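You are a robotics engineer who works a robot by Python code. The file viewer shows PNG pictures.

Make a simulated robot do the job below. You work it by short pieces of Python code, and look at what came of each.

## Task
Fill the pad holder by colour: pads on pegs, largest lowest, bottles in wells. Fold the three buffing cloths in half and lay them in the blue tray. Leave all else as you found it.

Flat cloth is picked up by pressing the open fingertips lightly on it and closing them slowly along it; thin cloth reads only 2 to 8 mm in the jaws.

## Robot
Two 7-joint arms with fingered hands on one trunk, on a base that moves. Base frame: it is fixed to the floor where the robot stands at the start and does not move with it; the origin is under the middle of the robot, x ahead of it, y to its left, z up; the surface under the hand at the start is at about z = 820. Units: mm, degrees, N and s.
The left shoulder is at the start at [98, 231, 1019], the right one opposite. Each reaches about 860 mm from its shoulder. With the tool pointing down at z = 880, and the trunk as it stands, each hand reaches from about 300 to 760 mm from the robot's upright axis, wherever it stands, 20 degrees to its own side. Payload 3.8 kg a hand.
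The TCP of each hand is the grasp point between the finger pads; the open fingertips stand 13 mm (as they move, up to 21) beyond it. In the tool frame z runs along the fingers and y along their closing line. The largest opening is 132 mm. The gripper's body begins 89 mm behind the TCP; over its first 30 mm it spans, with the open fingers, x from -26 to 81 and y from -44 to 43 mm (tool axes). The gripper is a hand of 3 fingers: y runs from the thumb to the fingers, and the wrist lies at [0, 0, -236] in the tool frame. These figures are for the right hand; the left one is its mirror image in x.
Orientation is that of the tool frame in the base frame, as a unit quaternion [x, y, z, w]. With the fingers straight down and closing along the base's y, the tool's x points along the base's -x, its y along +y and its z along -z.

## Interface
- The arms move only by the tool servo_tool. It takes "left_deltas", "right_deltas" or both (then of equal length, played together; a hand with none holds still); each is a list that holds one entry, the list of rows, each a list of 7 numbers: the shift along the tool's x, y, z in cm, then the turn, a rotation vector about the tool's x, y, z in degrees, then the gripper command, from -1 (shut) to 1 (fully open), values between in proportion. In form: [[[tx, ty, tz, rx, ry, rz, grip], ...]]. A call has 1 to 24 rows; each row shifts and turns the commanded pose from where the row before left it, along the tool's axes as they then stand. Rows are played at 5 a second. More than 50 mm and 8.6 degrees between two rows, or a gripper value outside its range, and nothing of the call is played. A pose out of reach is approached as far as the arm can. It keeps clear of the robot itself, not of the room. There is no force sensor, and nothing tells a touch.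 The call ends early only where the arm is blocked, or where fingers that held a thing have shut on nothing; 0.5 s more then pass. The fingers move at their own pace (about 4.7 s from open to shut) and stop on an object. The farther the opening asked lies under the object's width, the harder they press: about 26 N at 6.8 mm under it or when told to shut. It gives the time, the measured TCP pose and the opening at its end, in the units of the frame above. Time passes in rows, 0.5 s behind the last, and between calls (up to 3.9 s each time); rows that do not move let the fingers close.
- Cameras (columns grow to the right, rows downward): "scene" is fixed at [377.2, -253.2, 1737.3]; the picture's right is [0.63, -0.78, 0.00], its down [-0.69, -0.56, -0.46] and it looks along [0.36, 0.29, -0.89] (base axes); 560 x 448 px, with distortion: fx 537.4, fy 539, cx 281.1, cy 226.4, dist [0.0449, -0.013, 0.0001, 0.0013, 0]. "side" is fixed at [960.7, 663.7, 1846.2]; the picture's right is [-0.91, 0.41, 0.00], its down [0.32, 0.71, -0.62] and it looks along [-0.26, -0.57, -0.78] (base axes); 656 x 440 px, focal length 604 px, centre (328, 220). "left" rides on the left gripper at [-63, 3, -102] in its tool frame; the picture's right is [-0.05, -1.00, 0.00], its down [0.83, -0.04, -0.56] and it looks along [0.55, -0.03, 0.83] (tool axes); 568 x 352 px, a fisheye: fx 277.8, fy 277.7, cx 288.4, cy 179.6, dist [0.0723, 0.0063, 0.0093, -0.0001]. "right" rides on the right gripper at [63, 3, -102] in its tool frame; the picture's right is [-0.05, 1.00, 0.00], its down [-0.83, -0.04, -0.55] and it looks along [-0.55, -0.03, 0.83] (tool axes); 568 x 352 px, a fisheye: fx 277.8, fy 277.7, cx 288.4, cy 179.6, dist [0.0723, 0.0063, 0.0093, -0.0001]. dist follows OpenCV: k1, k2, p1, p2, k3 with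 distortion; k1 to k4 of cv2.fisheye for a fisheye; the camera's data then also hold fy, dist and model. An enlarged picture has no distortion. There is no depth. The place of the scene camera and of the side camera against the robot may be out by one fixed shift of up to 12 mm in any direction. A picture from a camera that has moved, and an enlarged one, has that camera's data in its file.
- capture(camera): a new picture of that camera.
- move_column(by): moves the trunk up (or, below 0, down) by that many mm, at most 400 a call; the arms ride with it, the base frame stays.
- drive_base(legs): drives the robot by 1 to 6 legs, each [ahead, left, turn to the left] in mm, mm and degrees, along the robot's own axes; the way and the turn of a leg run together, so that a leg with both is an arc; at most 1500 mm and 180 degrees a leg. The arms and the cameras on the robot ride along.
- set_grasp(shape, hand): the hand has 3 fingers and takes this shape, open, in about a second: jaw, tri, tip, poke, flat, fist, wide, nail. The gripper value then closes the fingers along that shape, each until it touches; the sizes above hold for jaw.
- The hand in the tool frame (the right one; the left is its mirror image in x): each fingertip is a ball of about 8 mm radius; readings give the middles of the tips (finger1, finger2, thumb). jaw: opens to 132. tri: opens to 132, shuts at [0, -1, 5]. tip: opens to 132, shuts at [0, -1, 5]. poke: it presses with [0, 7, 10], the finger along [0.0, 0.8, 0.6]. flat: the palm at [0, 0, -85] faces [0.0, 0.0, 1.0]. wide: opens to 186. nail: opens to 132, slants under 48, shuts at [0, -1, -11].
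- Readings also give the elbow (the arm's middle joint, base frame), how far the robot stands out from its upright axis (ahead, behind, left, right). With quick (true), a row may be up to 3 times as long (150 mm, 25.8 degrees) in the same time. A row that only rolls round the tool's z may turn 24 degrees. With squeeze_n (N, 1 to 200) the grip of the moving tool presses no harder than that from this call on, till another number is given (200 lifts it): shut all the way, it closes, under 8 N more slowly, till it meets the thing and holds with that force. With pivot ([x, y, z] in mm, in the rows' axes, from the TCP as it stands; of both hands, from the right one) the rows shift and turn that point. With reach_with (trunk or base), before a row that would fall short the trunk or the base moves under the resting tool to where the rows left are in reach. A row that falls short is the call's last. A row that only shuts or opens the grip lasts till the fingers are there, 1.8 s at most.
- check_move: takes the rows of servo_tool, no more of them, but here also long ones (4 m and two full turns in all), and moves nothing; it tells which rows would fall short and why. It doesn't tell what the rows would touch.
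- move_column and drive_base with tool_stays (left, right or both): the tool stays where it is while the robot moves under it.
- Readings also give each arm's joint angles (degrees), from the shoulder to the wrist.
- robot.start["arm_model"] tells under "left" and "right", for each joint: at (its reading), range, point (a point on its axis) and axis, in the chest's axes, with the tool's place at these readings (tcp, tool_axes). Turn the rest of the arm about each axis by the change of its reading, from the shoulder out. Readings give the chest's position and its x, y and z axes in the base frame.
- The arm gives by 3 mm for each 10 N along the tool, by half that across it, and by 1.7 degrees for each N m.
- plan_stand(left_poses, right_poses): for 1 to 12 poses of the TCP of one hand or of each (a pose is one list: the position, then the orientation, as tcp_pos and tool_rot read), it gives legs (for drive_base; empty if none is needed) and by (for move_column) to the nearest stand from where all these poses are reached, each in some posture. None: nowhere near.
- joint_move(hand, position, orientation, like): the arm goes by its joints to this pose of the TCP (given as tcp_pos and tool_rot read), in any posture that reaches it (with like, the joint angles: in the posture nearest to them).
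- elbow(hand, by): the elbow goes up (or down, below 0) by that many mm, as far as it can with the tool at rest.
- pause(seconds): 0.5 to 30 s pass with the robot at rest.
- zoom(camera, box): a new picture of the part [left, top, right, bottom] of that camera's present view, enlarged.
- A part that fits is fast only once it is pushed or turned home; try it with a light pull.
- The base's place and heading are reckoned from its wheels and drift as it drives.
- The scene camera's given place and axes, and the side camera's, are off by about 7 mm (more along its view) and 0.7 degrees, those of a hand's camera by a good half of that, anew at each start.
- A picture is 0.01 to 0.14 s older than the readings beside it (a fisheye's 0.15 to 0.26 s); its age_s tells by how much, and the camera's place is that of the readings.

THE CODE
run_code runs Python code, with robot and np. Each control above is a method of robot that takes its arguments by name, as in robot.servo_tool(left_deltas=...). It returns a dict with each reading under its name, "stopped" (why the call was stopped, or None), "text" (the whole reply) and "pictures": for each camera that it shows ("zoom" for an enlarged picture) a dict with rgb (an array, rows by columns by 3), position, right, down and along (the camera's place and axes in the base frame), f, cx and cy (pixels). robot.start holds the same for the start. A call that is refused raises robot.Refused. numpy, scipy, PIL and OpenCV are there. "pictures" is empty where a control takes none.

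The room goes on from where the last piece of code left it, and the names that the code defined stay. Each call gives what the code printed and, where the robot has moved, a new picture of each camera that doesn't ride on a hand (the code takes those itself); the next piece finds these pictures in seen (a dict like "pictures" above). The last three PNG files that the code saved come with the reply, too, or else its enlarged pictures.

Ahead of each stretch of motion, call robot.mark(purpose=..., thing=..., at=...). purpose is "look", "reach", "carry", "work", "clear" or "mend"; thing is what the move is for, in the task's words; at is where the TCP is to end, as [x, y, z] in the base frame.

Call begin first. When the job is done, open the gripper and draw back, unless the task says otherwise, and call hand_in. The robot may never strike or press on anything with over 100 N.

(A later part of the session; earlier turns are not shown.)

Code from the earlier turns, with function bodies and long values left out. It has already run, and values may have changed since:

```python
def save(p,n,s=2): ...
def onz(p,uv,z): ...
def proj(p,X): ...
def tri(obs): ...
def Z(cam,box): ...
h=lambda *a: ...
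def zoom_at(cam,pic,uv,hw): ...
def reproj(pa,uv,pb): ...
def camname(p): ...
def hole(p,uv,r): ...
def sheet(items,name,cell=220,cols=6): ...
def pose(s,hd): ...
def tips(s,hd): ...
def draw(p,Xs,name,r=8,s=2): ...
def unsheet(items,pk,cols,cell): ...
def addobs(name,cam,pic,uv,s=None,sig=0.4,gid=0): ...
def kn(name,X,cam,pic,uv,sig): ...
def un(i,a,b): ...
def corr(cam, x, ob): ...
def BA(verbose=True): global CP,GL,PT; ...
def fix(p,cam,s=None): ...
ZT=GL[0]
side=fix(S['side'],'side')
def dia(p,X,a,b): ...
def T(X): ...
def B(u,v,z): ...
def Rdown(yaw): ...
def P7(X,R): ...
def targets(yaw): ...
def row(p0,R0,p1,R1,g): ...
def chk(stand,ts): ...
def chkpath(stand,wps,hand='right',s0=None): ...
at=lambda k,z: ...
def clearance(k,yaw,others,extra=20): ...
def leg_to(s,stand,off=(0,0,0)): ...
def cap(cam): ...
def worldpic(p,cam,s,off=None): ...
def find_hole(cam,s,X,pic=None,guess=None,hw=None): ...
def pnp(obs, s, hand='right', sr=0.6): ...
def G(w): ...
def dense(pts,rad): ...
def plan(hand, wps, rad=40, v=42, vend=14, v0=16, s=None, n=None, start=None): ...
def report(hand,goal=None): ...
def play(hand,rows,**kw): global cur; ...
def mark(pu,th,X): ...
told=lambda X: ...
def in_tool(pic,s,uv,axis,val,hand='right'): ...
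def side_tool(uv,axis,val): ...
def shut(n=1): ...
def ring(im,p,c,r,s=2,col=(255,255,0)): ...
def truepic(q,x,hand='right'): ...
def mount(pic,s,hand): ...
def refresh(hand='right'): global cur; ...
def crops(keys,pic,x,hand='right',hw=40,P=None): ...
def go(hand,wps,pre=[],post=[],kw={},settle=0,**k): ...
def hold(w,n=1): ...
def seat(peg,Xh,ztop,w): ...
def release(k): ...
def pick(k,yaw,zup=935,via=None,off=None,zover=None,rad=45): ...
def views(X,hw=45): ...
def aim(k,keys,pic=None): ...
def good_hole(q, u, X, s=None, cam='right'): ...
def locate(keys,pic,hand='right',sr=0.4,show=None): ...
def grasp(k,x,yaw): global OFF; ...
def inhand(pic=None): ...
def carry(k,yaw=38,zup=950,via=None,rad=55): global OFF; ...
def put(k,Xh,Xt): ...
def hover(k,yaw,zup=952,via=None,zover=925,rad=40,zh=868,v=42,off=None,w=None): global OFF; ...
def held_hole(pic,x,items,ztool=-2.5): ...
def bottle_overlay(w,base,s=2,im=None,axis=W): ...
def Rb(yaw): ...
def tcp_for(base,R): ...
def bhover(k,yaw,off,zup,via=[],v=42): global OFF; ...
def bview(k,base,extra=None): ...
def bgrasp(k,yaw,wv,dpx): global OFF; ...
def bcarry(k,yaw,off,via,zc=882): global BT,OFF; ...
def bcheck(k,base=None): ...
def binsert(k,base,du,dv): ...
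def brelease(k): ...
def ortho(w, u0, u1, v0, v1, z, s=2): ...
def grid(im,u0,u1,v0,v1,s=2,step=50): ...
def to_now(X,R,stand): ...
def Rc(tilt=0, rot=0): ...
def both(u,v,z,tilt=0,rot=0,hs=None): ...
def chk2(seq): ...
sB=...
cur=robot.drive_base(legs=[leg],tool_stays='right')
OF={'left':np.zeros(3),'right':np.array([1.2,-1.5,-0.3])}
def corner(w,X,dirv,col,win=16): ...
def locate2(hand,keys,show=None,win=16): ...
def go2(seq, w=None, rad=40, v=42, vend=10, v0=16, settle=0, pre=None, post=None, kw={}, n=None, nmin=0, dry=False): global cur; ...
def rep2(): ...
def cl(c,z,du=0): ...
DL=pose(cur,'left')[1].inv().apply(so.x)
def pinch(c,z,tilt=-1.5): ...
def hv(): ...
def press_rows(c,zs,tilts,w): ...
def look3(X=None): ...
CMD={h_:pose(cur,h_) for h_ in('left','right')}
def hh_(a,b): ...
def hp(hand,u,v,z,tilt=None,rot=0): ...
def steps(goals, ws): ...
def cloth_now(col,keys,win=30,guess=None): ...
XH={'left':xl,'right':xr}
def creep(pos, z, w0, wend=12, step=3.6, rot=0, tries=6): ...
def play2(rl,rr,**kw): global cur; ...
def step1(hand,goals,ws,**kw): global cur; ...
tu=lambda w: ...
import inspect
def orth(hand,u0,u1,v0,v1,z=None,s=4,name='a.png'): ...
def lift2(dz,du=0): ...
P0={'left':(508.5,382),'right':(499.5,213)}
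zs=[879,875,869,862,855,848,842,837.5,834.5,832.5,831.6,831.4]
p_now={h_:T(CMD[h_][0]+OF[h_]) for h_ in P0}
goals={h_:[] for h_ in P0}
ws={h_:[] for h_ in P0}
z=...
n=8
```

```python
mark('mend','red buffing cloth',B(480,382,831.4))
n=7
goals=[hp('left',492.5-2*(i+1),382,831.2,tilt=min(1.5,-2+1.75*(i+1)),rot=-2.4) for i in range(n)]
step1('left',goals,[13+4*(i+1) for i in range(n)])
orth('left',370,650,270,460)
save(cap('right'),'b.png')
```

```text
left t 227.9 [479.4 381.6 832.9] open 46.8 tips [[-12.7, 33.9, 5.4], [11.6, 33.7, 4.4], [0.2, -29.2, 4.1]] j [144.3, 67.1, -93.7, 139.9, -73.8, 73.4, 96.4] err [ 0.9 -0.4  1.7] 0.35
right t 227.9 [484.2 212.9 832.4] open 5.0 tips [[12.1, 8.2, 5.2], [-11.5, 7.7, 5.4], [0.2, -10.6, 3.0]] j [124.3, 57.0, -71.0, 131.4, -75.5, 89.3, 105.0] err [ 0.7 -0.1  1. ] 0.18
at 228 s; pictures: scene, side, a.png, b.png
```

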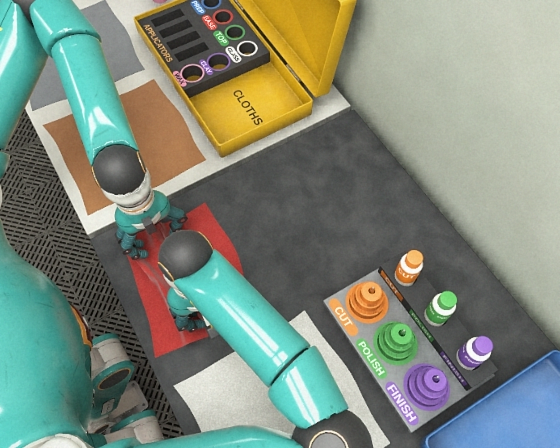

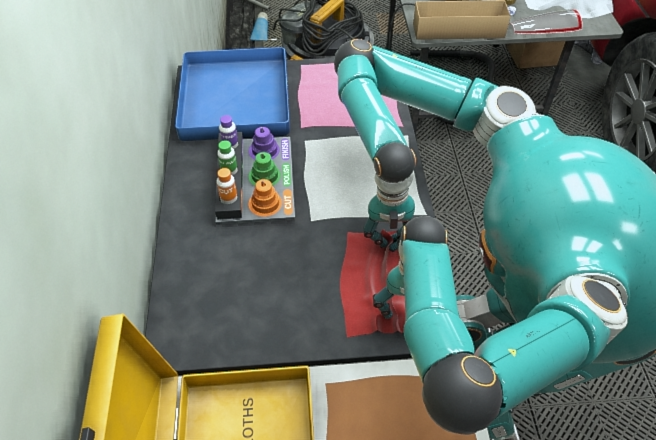

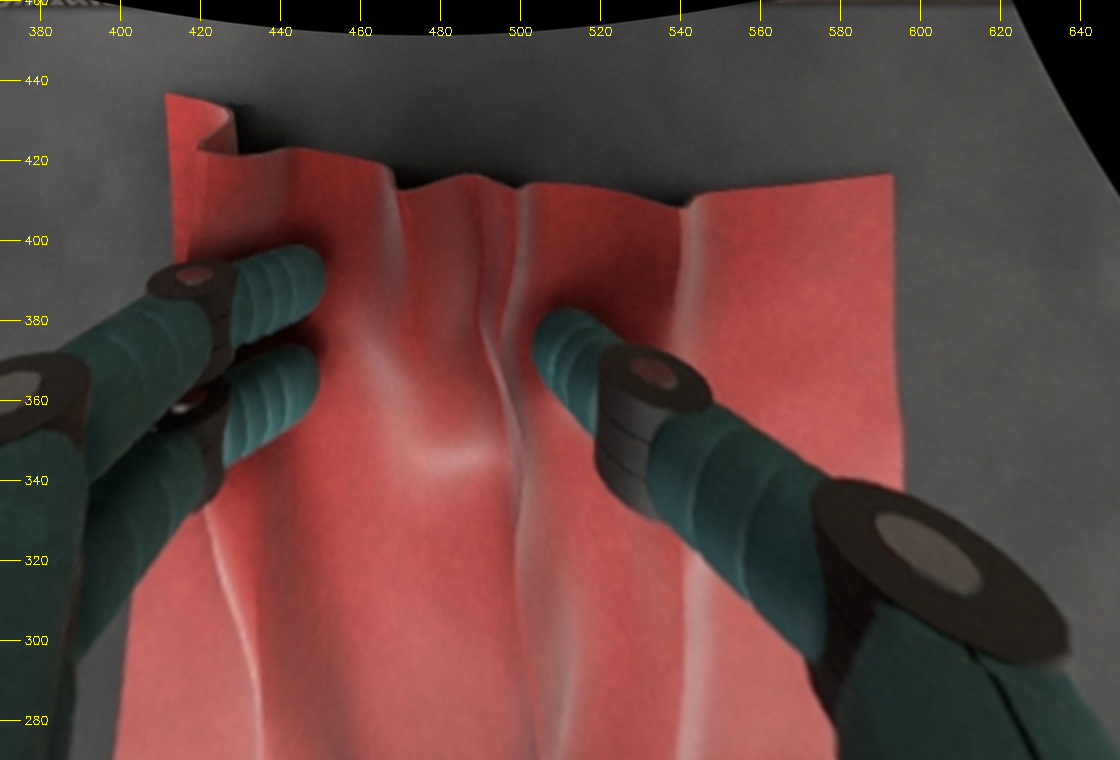

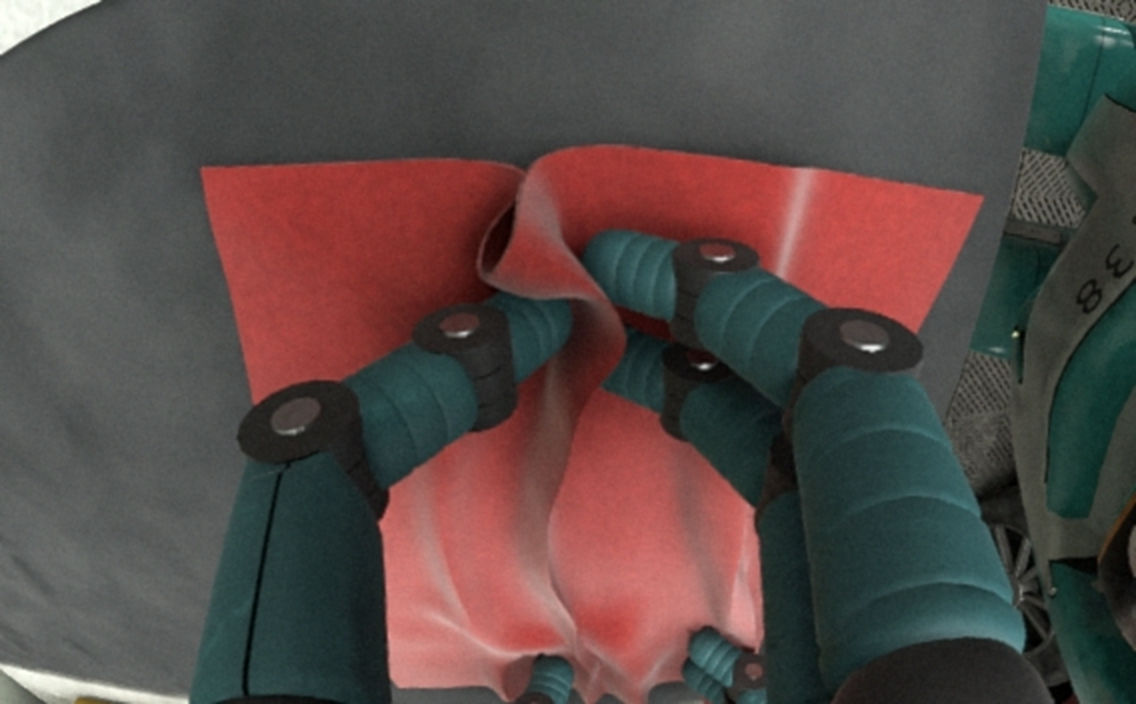

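```python
mark('mend','red buffing cloth',B(499,382,832))
seq=[(478.5,837,41),(481,843,37),(485,844,33),(487,841,33),(487,836,33),(487,833,33),(487,831.3,33),(487,831.2,33)]
for i in range(5): seq.append((487+2*(i+1),831.2,33-4*(i+1)))
step1('left',[hp('left',u,382,z,tilt=1,rot=-2.4) for u,z,w in seq],[w for u,z,w in seq])
orth('left',370,650,270,460)
save(cap('right'),'b.png')
```

```text
left t 231.0 [496.8 382.1 832. ] open 15.8 tips [[-11.4, 12.6, 3.7], [11.6, 15.8, 3.4], [-0.7, -12.2, 1.6]] j [142.8, 67.1, -93.6, 136.4, -73.7, 74.5, 92.8] err [-0.2  0.1  0.8] 0.29
right t 231.0 [483.9 212.9 832.5] open 5.0 tips [[12.1, 8.2, 5.2], [-11.5, 7.7, 5.4], [0.2, -10.6, 3.0]] j [124.4, 57.0, -71.0, 131.4, -75.4, 89.3, 105.1] err [ 0.4 -0.1  1.1] 0.18
at 231 s; pictures: scene, side, a.png, b.png
```

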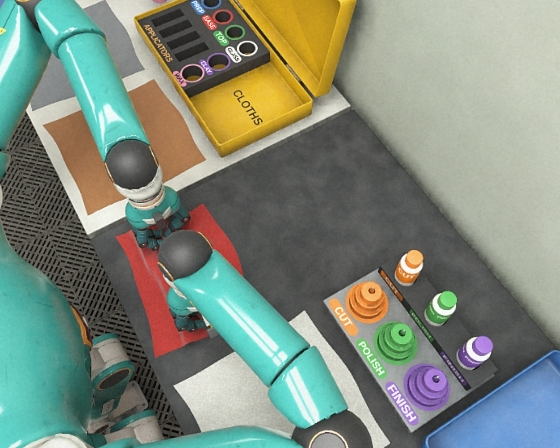

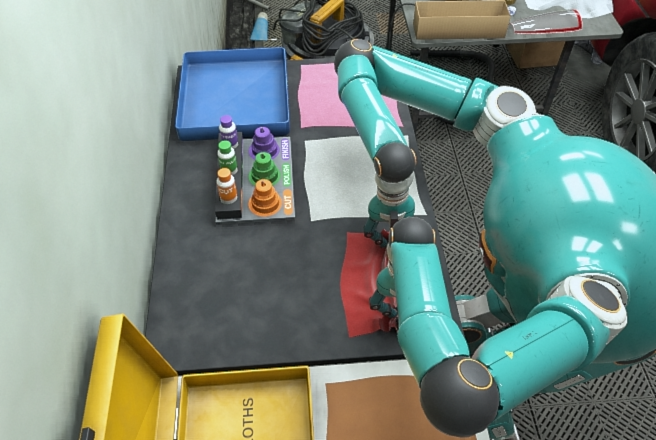

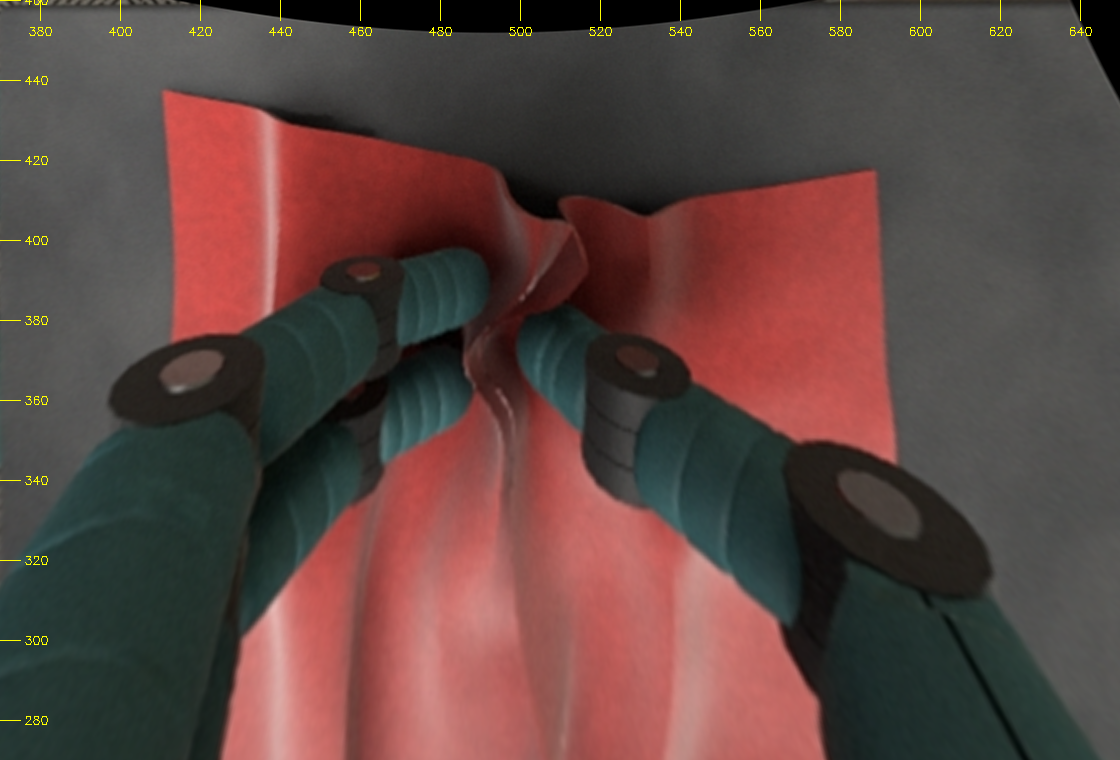

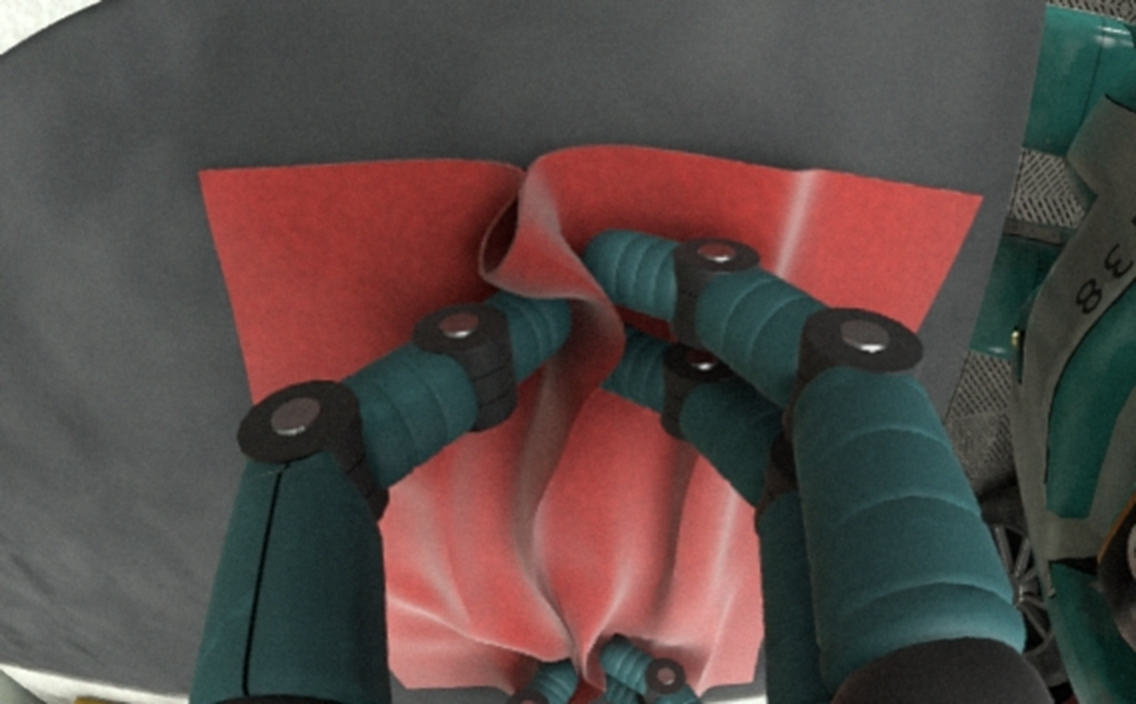

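```python
mark('work','red buffing cloth',B(492,298,900))
gl=[hp('left',u,382,z,tilt=t,rot=-2.4) for u,z,t in ((497,831.5,0.5),(497,831.8,0),(497,832,0),(497,832.2,0),(497,832.4,0))]
gr=[CMD['right']]*5
rows={}
for h_,gs,ws_ in (('left',gl,[9,5,0,0,0]),('right',gr,[9,5,0,0,0])):
    rows[h_]=[]
    for g1,w in zip(gs,ws_): rows[h_].append([float(a) for a in row(*CMD[h_],*g1,G(w))]);CMD[h_]=g1
play2(rows['left'],rows['right'],squeeze_n=10)
if cur['stopped']:
    for h_ in CMD: CMD[h_]=pose(cur,h_)
rep2()
look3()
```

```text
left t 233.3 [496.6 381.5 832.9] open 6.5 tips [[-12.2, 8.5, 4.4], [12.4, 9.3, 3.0], [0.1, -4.9, 1.1]] j [142.5, 67.3, -93.4, 135.7, -72.7, 74.6, 91.7] err [-0.4 -0.5  0.5] 0.30
right t 233.3 [483.3 213.1 833.6] open 0.0 tips [[12.0, 6.3, 5.4], [-11.8, 5.1, 6.1], [-0.2, -6.4, 5.4]] j [124.4, 57.1, -70.8, 131.4, -75.2, 89.4, 105.0] err [-0.2  0.1  2.2] 0.33
at 233 s; pictures: scene, side, a.png, b.png, c.png
```

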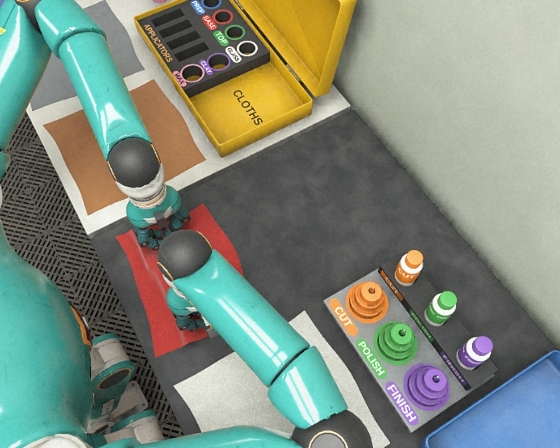

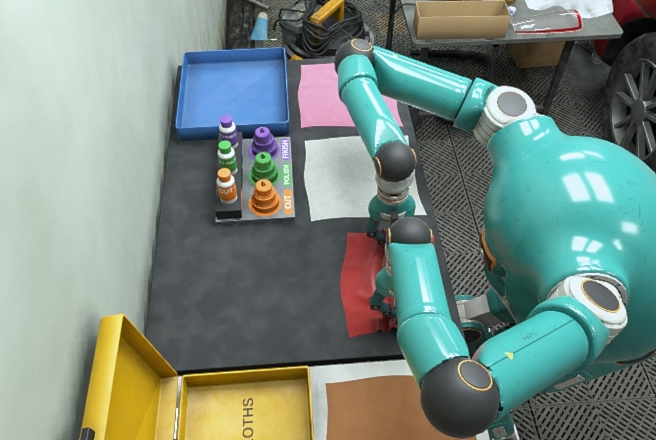

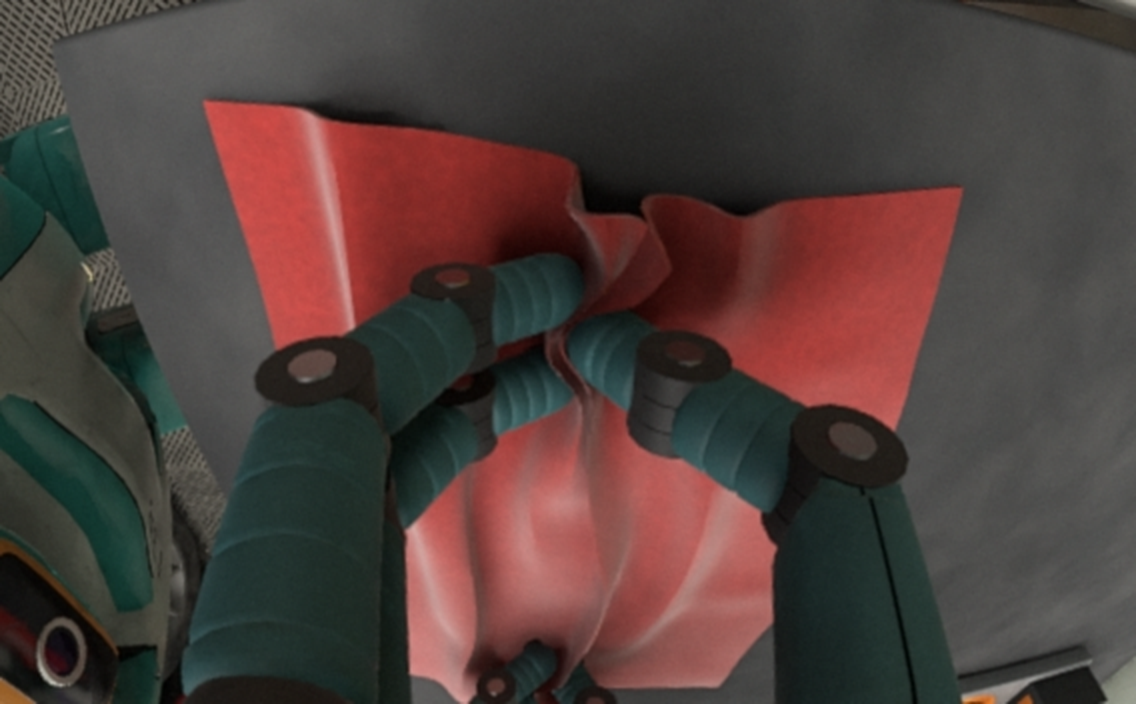

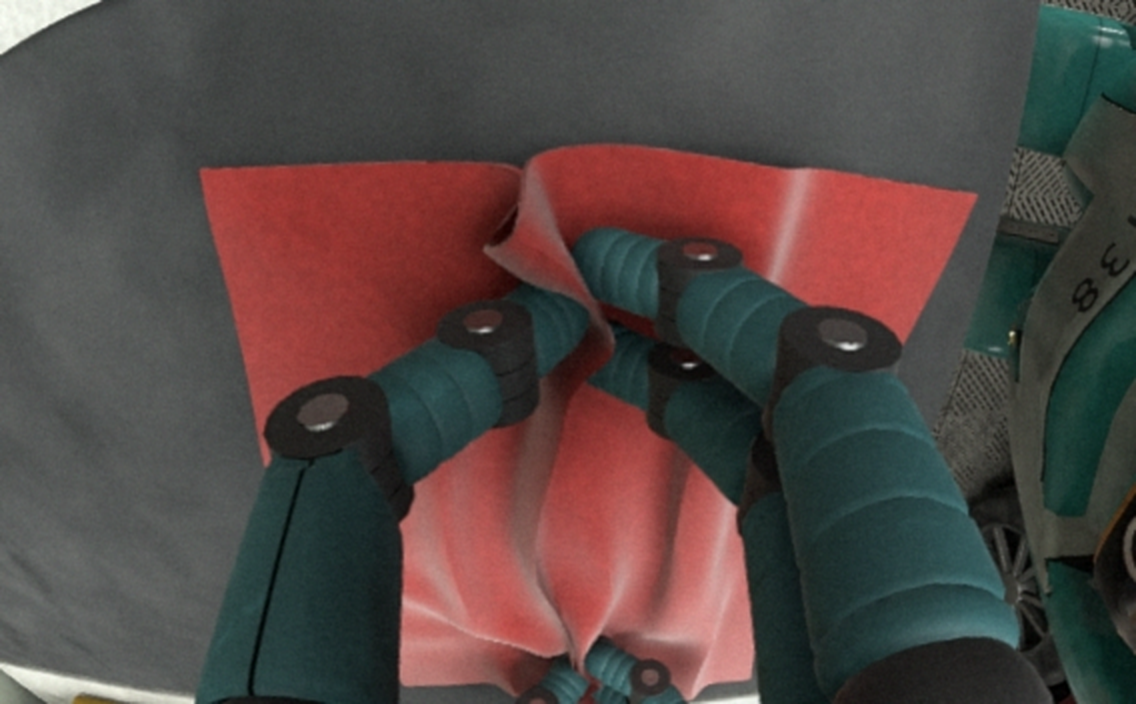

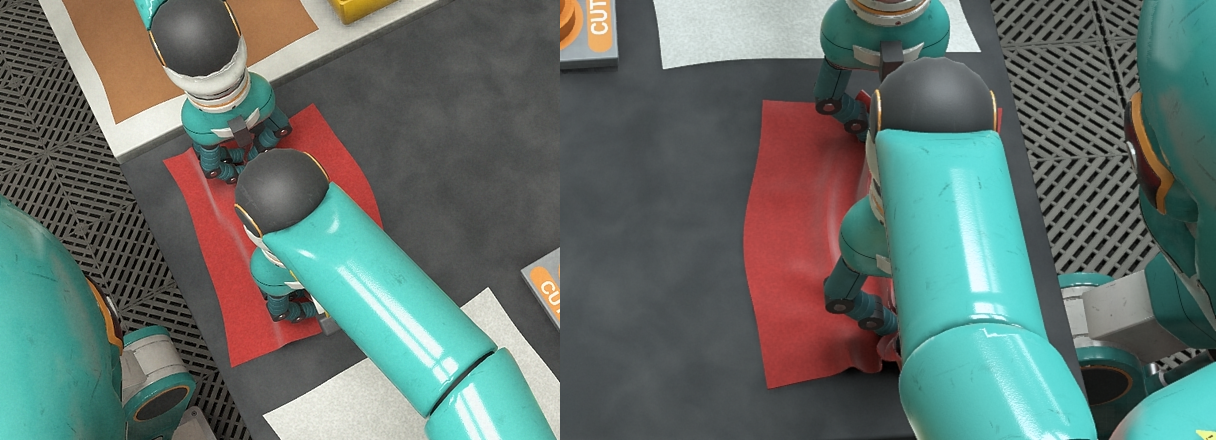

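```python
mark('work','red buffing cloth',B(492,298,900))
def tgt(ul,ur,z,tilt=0,rot=-2.4,vl=382,vr=213):
    return {'left':(B(ul,vl,z),Rc(tilt,rot)),'right':(B(ur,vr,z),Rc(tilt,rot))}
go2([tgt(497,486,895)],v=10,v0=3,vend=8,settle=1)
look3()
```

```text
left t 235.2 [497.  382.1 895.3] open 6.5 tips [[-12.2, 8.5, 4.4], [12.4, 9.3, 3.0], [0.1, -4.9, 1.1]] j [148.9, 69.6, -89.0, 131.9, -62.3, 80.6, 87.4] err [0.  0.1 0.3] 0.36
right t 235.2 [486.1 212.5 895.3] open 0.0 tips [[12.0, 6.3, 5.4], [-11.8, 5.1, 6.1], [-0.2, -6.4, 5.4]] j [130.7, 58.3, -65.6, 128.6, -67.3, 94.1, 104.1] err [ 0.1 -0.5  0.3] 0.39
at 235 s; pictures: scene, side, a.png, b.png, c.png
```

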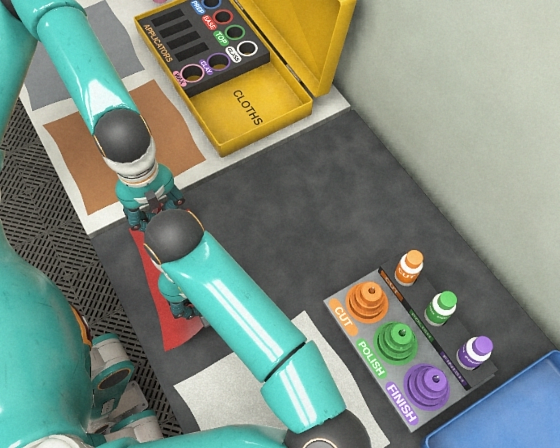

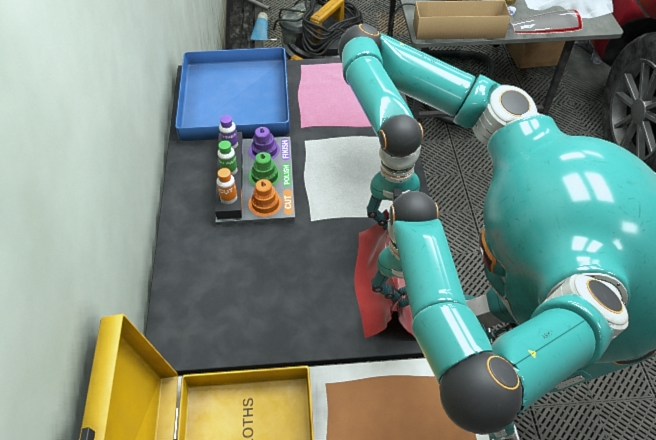

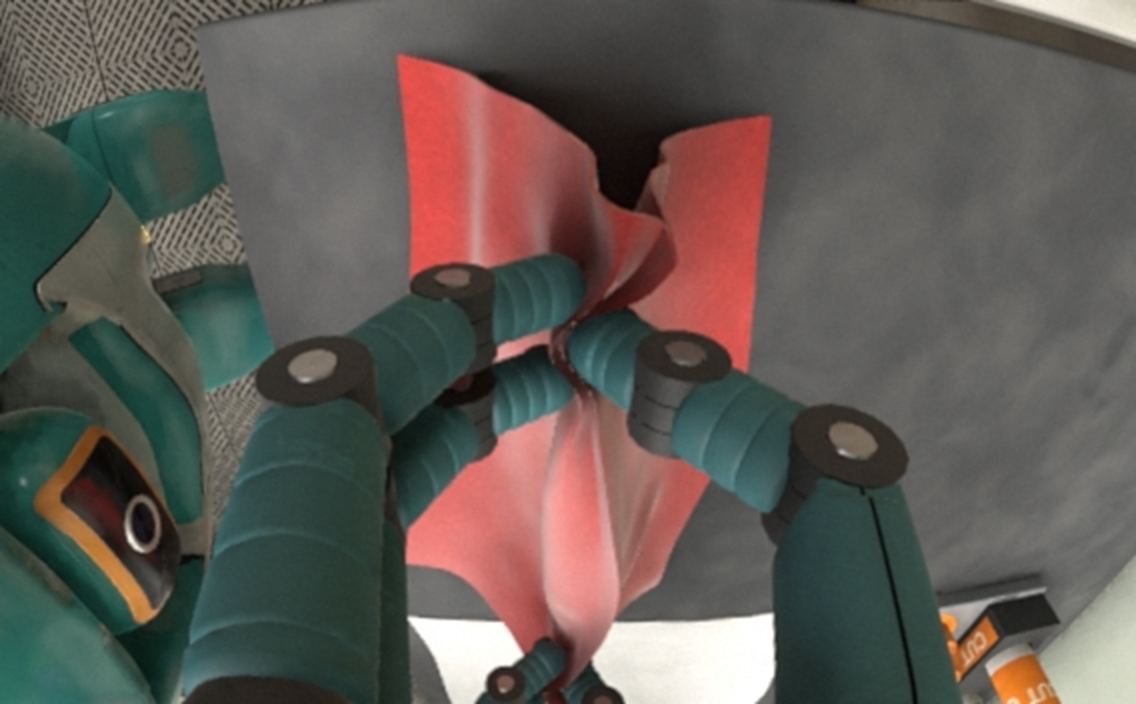

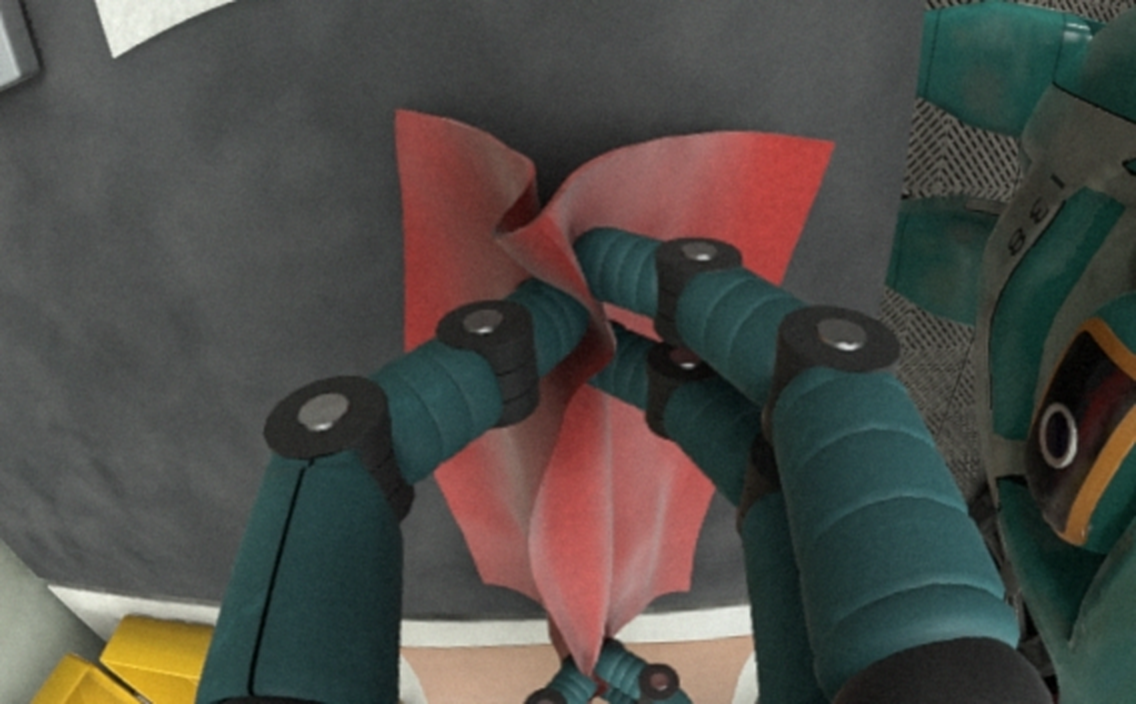

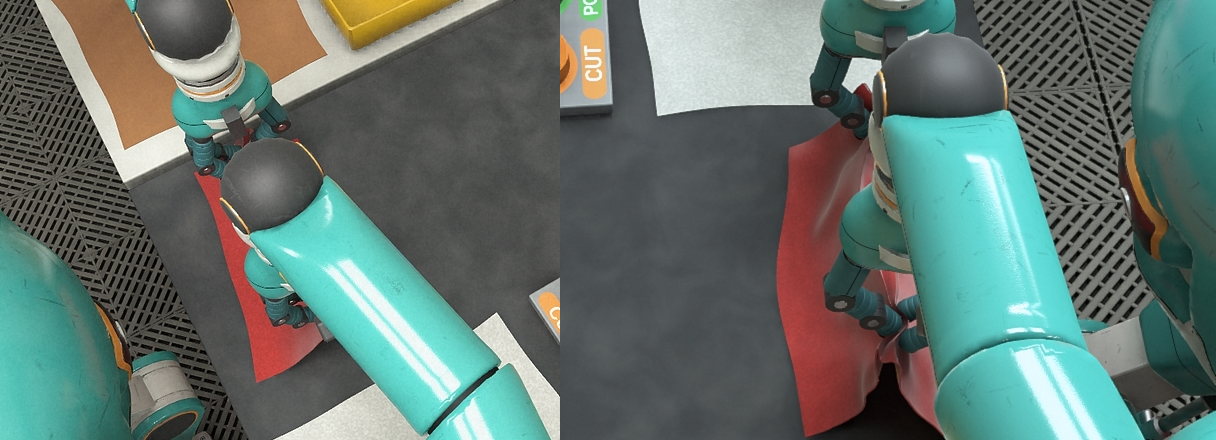

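```python
mark('carry','red buffing cloth',B(570,240,1005))
HS=84.7
go2([both(492,297.5,965,0,-2.4),both(570,240,1005,5,0)],v=26,v0=10,vend=8,rad=30,settle=1)
look3()
```

```text
left t 237.5 [ 570.3  325.  1005.1] open 6.5 tips [[-12.2, 8.5, 4.4], [12.4, 9.3, 3.0], [0.1, -4.9, 1.1]] j [154.6, 57.4, -82.3, 105.4, -59.2, 94.3, 81.9] err [0.3 0.3 0.1] 0.25
right t 237.5 [ 569.9  154.9 1005.5] open 0.0 tips [[12.0, 6.3, 5.4], [-11.8, 5.1, 6.1], [-0.2, -6.4, 5.4]] j [141.6, 67.8, -66.9, 110.5, -63.3, 104.8, 79.6] err [-0.1 -0.4  0.5] 0.22
at 238 s; pictures: scene, side, a.png, b.png, c.png
```

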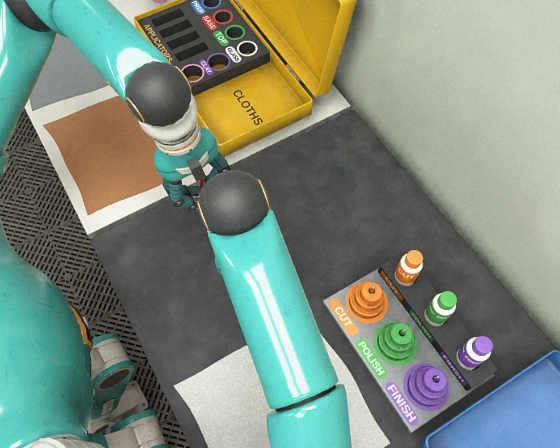

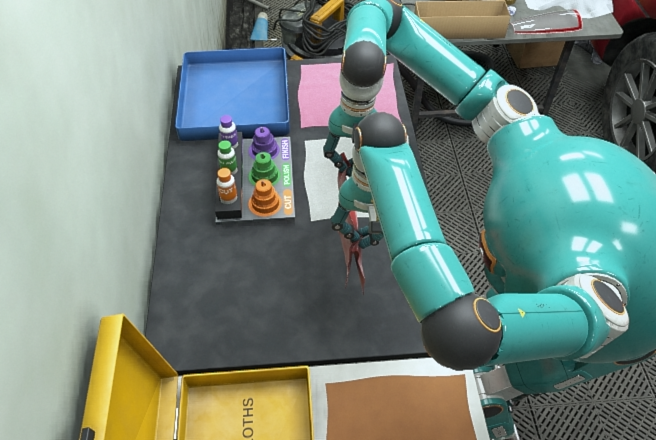

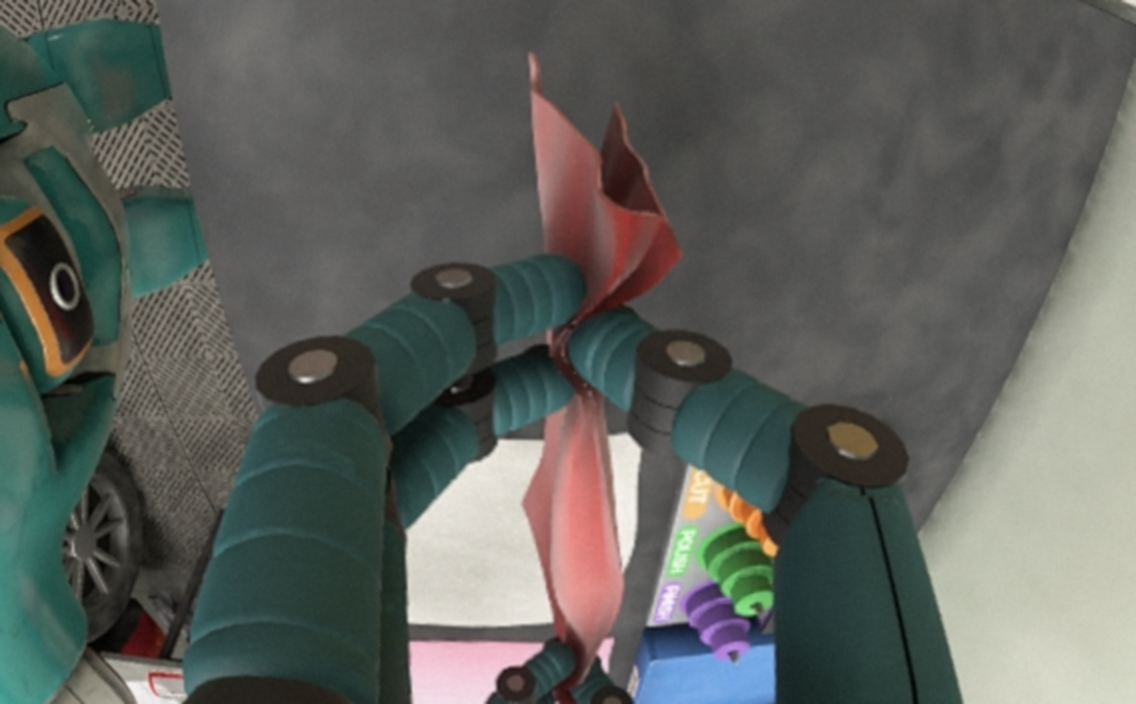

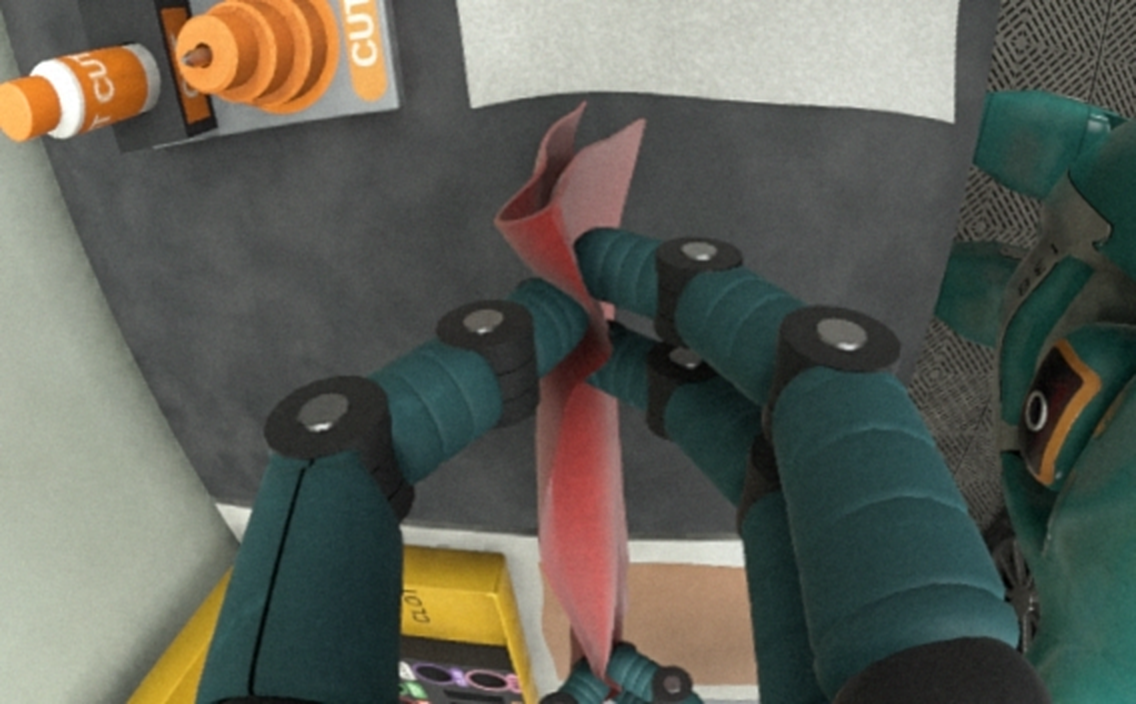

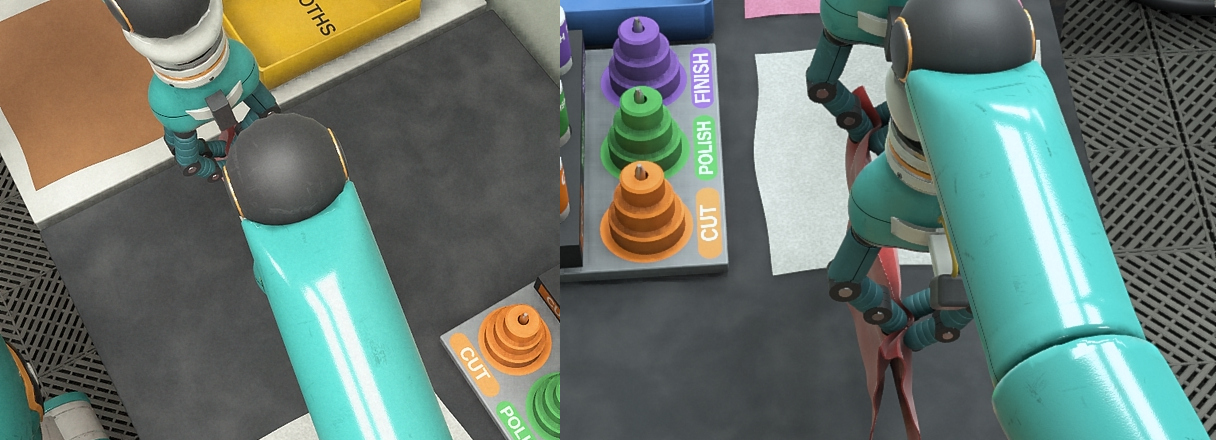

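```python
mark('carry','red buffing cloth',B(624,-270,1005))
leg=leg_to(cur,sB);print(leg)
cur=robot.drive_base(legs=[leg]);print(cur['stopped'])
CMD={h_:pose(cur,h_) for h_ in('left','right')}
rep2();print(cur['robot x, y, heading'])
save(cap('left'),'a.png');save(cap('right'),'b.png')
```

```text
[53.86150125906511, -569.5753729507742, 0.0]
stopped in leg 1: the robot was blocked (the scanner: something stands in the base's way); the commanded pose is now the measured one
left t 247.7 [ 616.1 -181.7 1005. ] open 6.5 tips [[-12.2, 8.5, 4.4], [12.4, 9.3, 3.0], [0.1, -4.9, 1.1]] j [154.6, 57.5, -82.3, 105.5, -59.2, 94.2, 82.0] err [0. 0. 0.] 0.00
right t 247.7 [ 616.5 -351.1 1005.3] open 0.0 tips [[12.0, 6.3, 5.4], [-11.8, 5.1, 6.1], [-0.2, -6.4, 5.4]] j [141.6, 67.8, -66.9, 110.6, -63.4, 104.8, 79.6] err [0. 0. 0.] 0.00
[93.0, -279.7, -20.4]
at 248 s; pictures: scene, side, a.png, b.png
```

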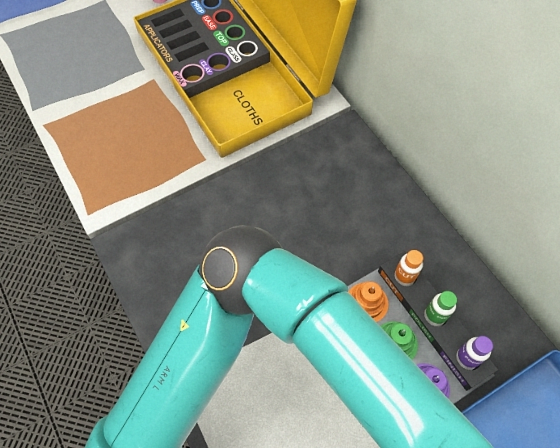

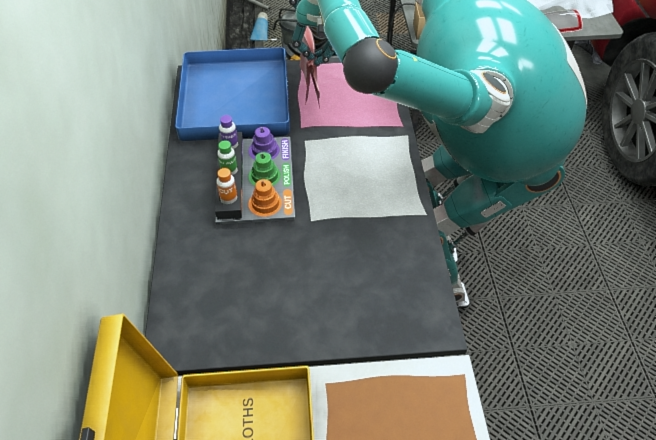

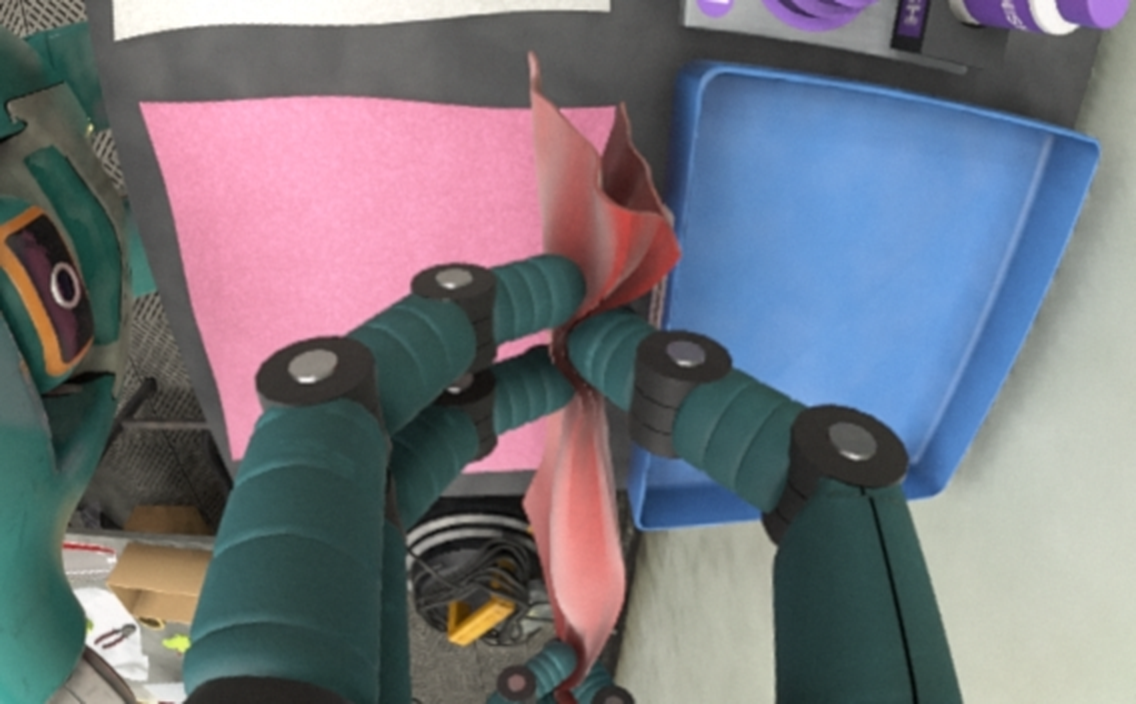

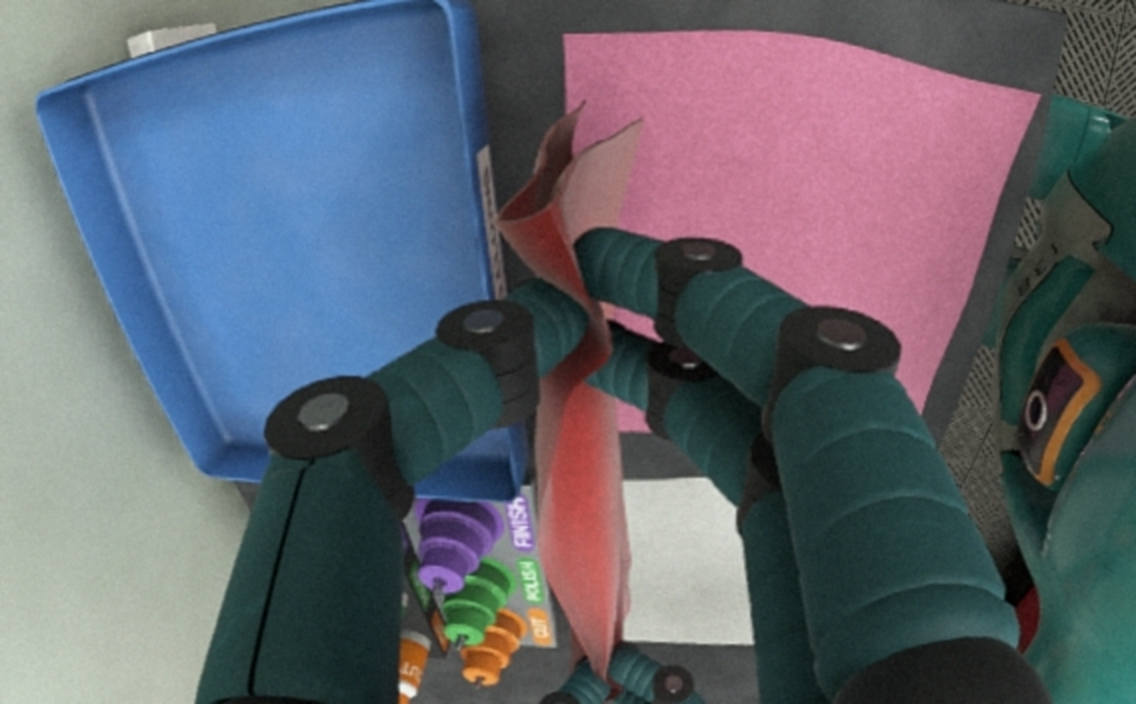

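```python
print({k:T(v) for k,v in PT.items()})
print(OF,XH,DL,sB)
```

```text
{'bG': array([920.6, 223.9, 923. ]), 'bO': array([917.3,  22.8, 923.1]), 'bP': array([678.5, 339.3, 923.1]), 'brown_fr': array([640.2, 504.2, 818.1]), 'brown_nr': array([386.5, 506.4, 818.1]), 'gL': array([782.9, 225.5, 837.7]), 'gM': array([904.8, -70.1, 837.7]), 'gS': array([677.7, 400.4, 837.7]), 'oL': array([703.7, 212.4, 837.7]), 'oM': array([740.8, 351.2, 837.7]), 'oS': array([798.6, 321.4, 837.7]), 'pL': array([881.8, 338.7, 837.7]), 'pM': array([904.2, 140.7, 837.7]), 'pS': array([847.4, 405.5, 837.7]), 'pink_fl': array([ 648.8, -167.1,  818.9]), 'pink_nl': array([ 395.7, -151. ,  818.9]), 'pink_nr': array([ 382.3, -405.8,  819. ]), 'red_fl': array([647.4, 417.7, 819. ]), 'red_fr': array([636.7, 167.1, 819. ]), 'red_nl': array([394. , 431.1, 818.9]), 'red_nr': array([383.3, 180.4, 818.9]), 'tipG': array([740. ,   1.6, 904.3]), 'tipO': array([739.9,  84.2, 904.3]), 'tipP': array([740. , -80.9, 904.4]), 'wG': array([817.8,   1.3, 859.4]), 'wO': array([817.7,  83.9, 859.4]), 'wP': array([817.4, -81.2, 859.4]), 'white_fl': array([642.2, 131.7, 819. ]), 'white_fr': array([ 642.7, -119.6,  819. ]), 'white_nl': array([388.4, 134.1, 819. ]), 'white_nr': array([ 388.4, -118.2,  819. ]), 'rf1': array([ 571.7,   56.6, 1019.1]), 'rf2': array([ 594.6,   65.5, 1018.4]), 'rth': array([ 634.4,  -79.4, 1019.9]), 'lf1': array([ 382. ,  444.4, 1056.1]), 'lf2': array([ 359.1,  435.5, 1056.9]), 'lth': array([ 422.6,  299.7, 1058.1]), 'pink_fr': array([ 635.4, -421.9,  819. ])}
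{'left': array([ 2.3, -3.4, -1. ]), 'right': array([-1.4,  1.5, -1.3])} {'left': array([ 0.1, -4.1,  0.7, -0.1, -0.6, -0.3]), 'right': array([-1.4,  1.5, -1.3, -0.1, -0.2, -0.3])} [-1.5 -1.8  1.7] (190, -290, 0)
at 248 s; pictures: none, as the robot has not moved
```

```python
it=[]
xl_=locate2('left',['pink_nl','pink_nr','white_nr','white_fr','pink_fr'],it)
xr_=locate2('right',['pink_nr','pink_fr','white_nr','white_fr','white_fl','white_nl','pink_nl'],it)
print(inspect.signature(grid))
grid(it) 
```

```text
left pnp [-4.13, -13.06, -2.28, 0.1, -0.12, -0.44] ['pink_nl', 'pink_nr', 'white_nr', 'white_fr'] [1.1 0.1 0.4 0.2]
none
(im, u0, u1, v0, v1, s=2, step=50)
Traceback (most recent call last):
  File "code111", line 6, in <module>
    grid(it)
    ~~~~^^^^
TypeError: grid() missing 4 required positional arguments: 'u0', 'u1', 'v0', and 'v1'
at 248 s; pictures: 908_zoom.png, 909_zoom.png, 910_zoom.png
```

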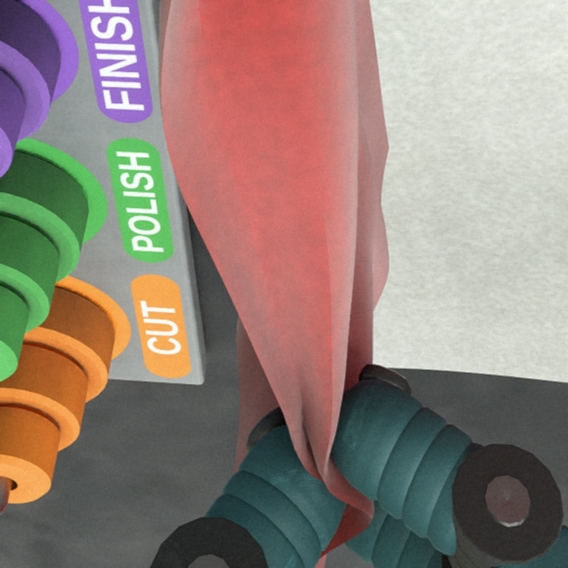

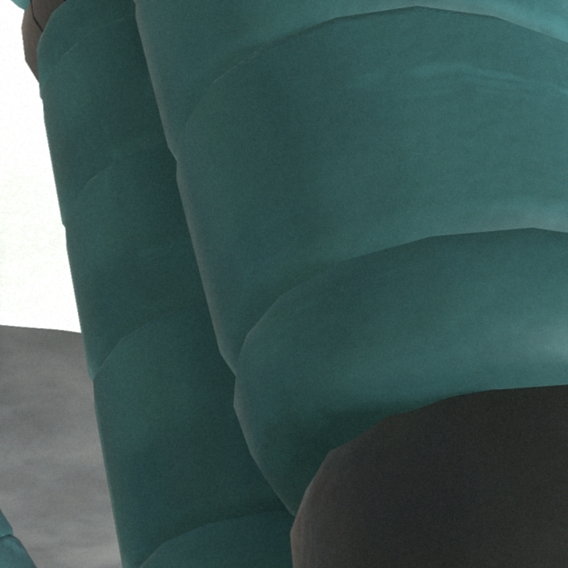

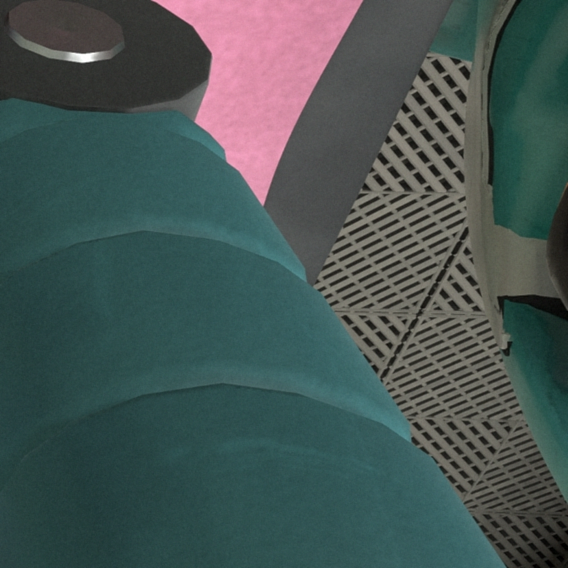

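```python
dL=OF['left']-XH['left'][:3]
OFold={k:v.copy() for k,v in OF.items()};XHold={k:v.copy() for k,v in XH.items()}
OF['left']=XHold['left'][:3]+[-4.2,-9,0];OF['right']=OFold['right']+[-4.2,-9,0]
xl_=locate2('left',['pink_nl','pink_nr','white_nr','white_fr'])
xr_=locate2('right',['pink_nr','pink_fr','white_nl','white_fl'])
XH['left']=xl_;XH['right']=xr_;OF['left']=xl_[:3]+dL;OF['right']=xr_[:3]
rep2()
orth('left',640,990,-470,-100,z=863,s=3)
orth('right',640,990,-470,-100,z=863,s=3,name='b.png')
orth('right',360,700,-470,-100,s=3,name='c.png')
```

```text
left pnp [-4.59, -10.22, -2.79, -0.28, -0.14, -0.15] ['pink_nl', 'pink_nr', 'white_nr'] [0.7 0.  0.7]
right pnp [-8.2, -10.89, -3.09, -0.08, -0.09, -0.59] ['pink_nr', 'pink_fr'] [0.1 0.1]
left t 247.7 [ 613.9 -189.  1001.5] open 6.5 tips [[-12.2, 8.5, 4.4], [12.4, 9.3, 3.0], [0.1, -4.9, 1.1]] j [154.6, 57.5, -82.3, 105.5, -59.2, 94.2, 82.0] err [0. 0. 0.] 0.00
right t 247.7 [ 614.5 -365.1 1003.5] open 0.0 tips [[12.0, 6.3, 5.4], [-11.8, 5.1, 6.1], [-0.2, -6.4, 5.4]] j [141.6, 67.8, -66.9, 110.6, -63.4, 104.8, 79.6] err [0. 0. 0.] 0.00
at 248 s; pictures: a.png, b.png, c.png
```

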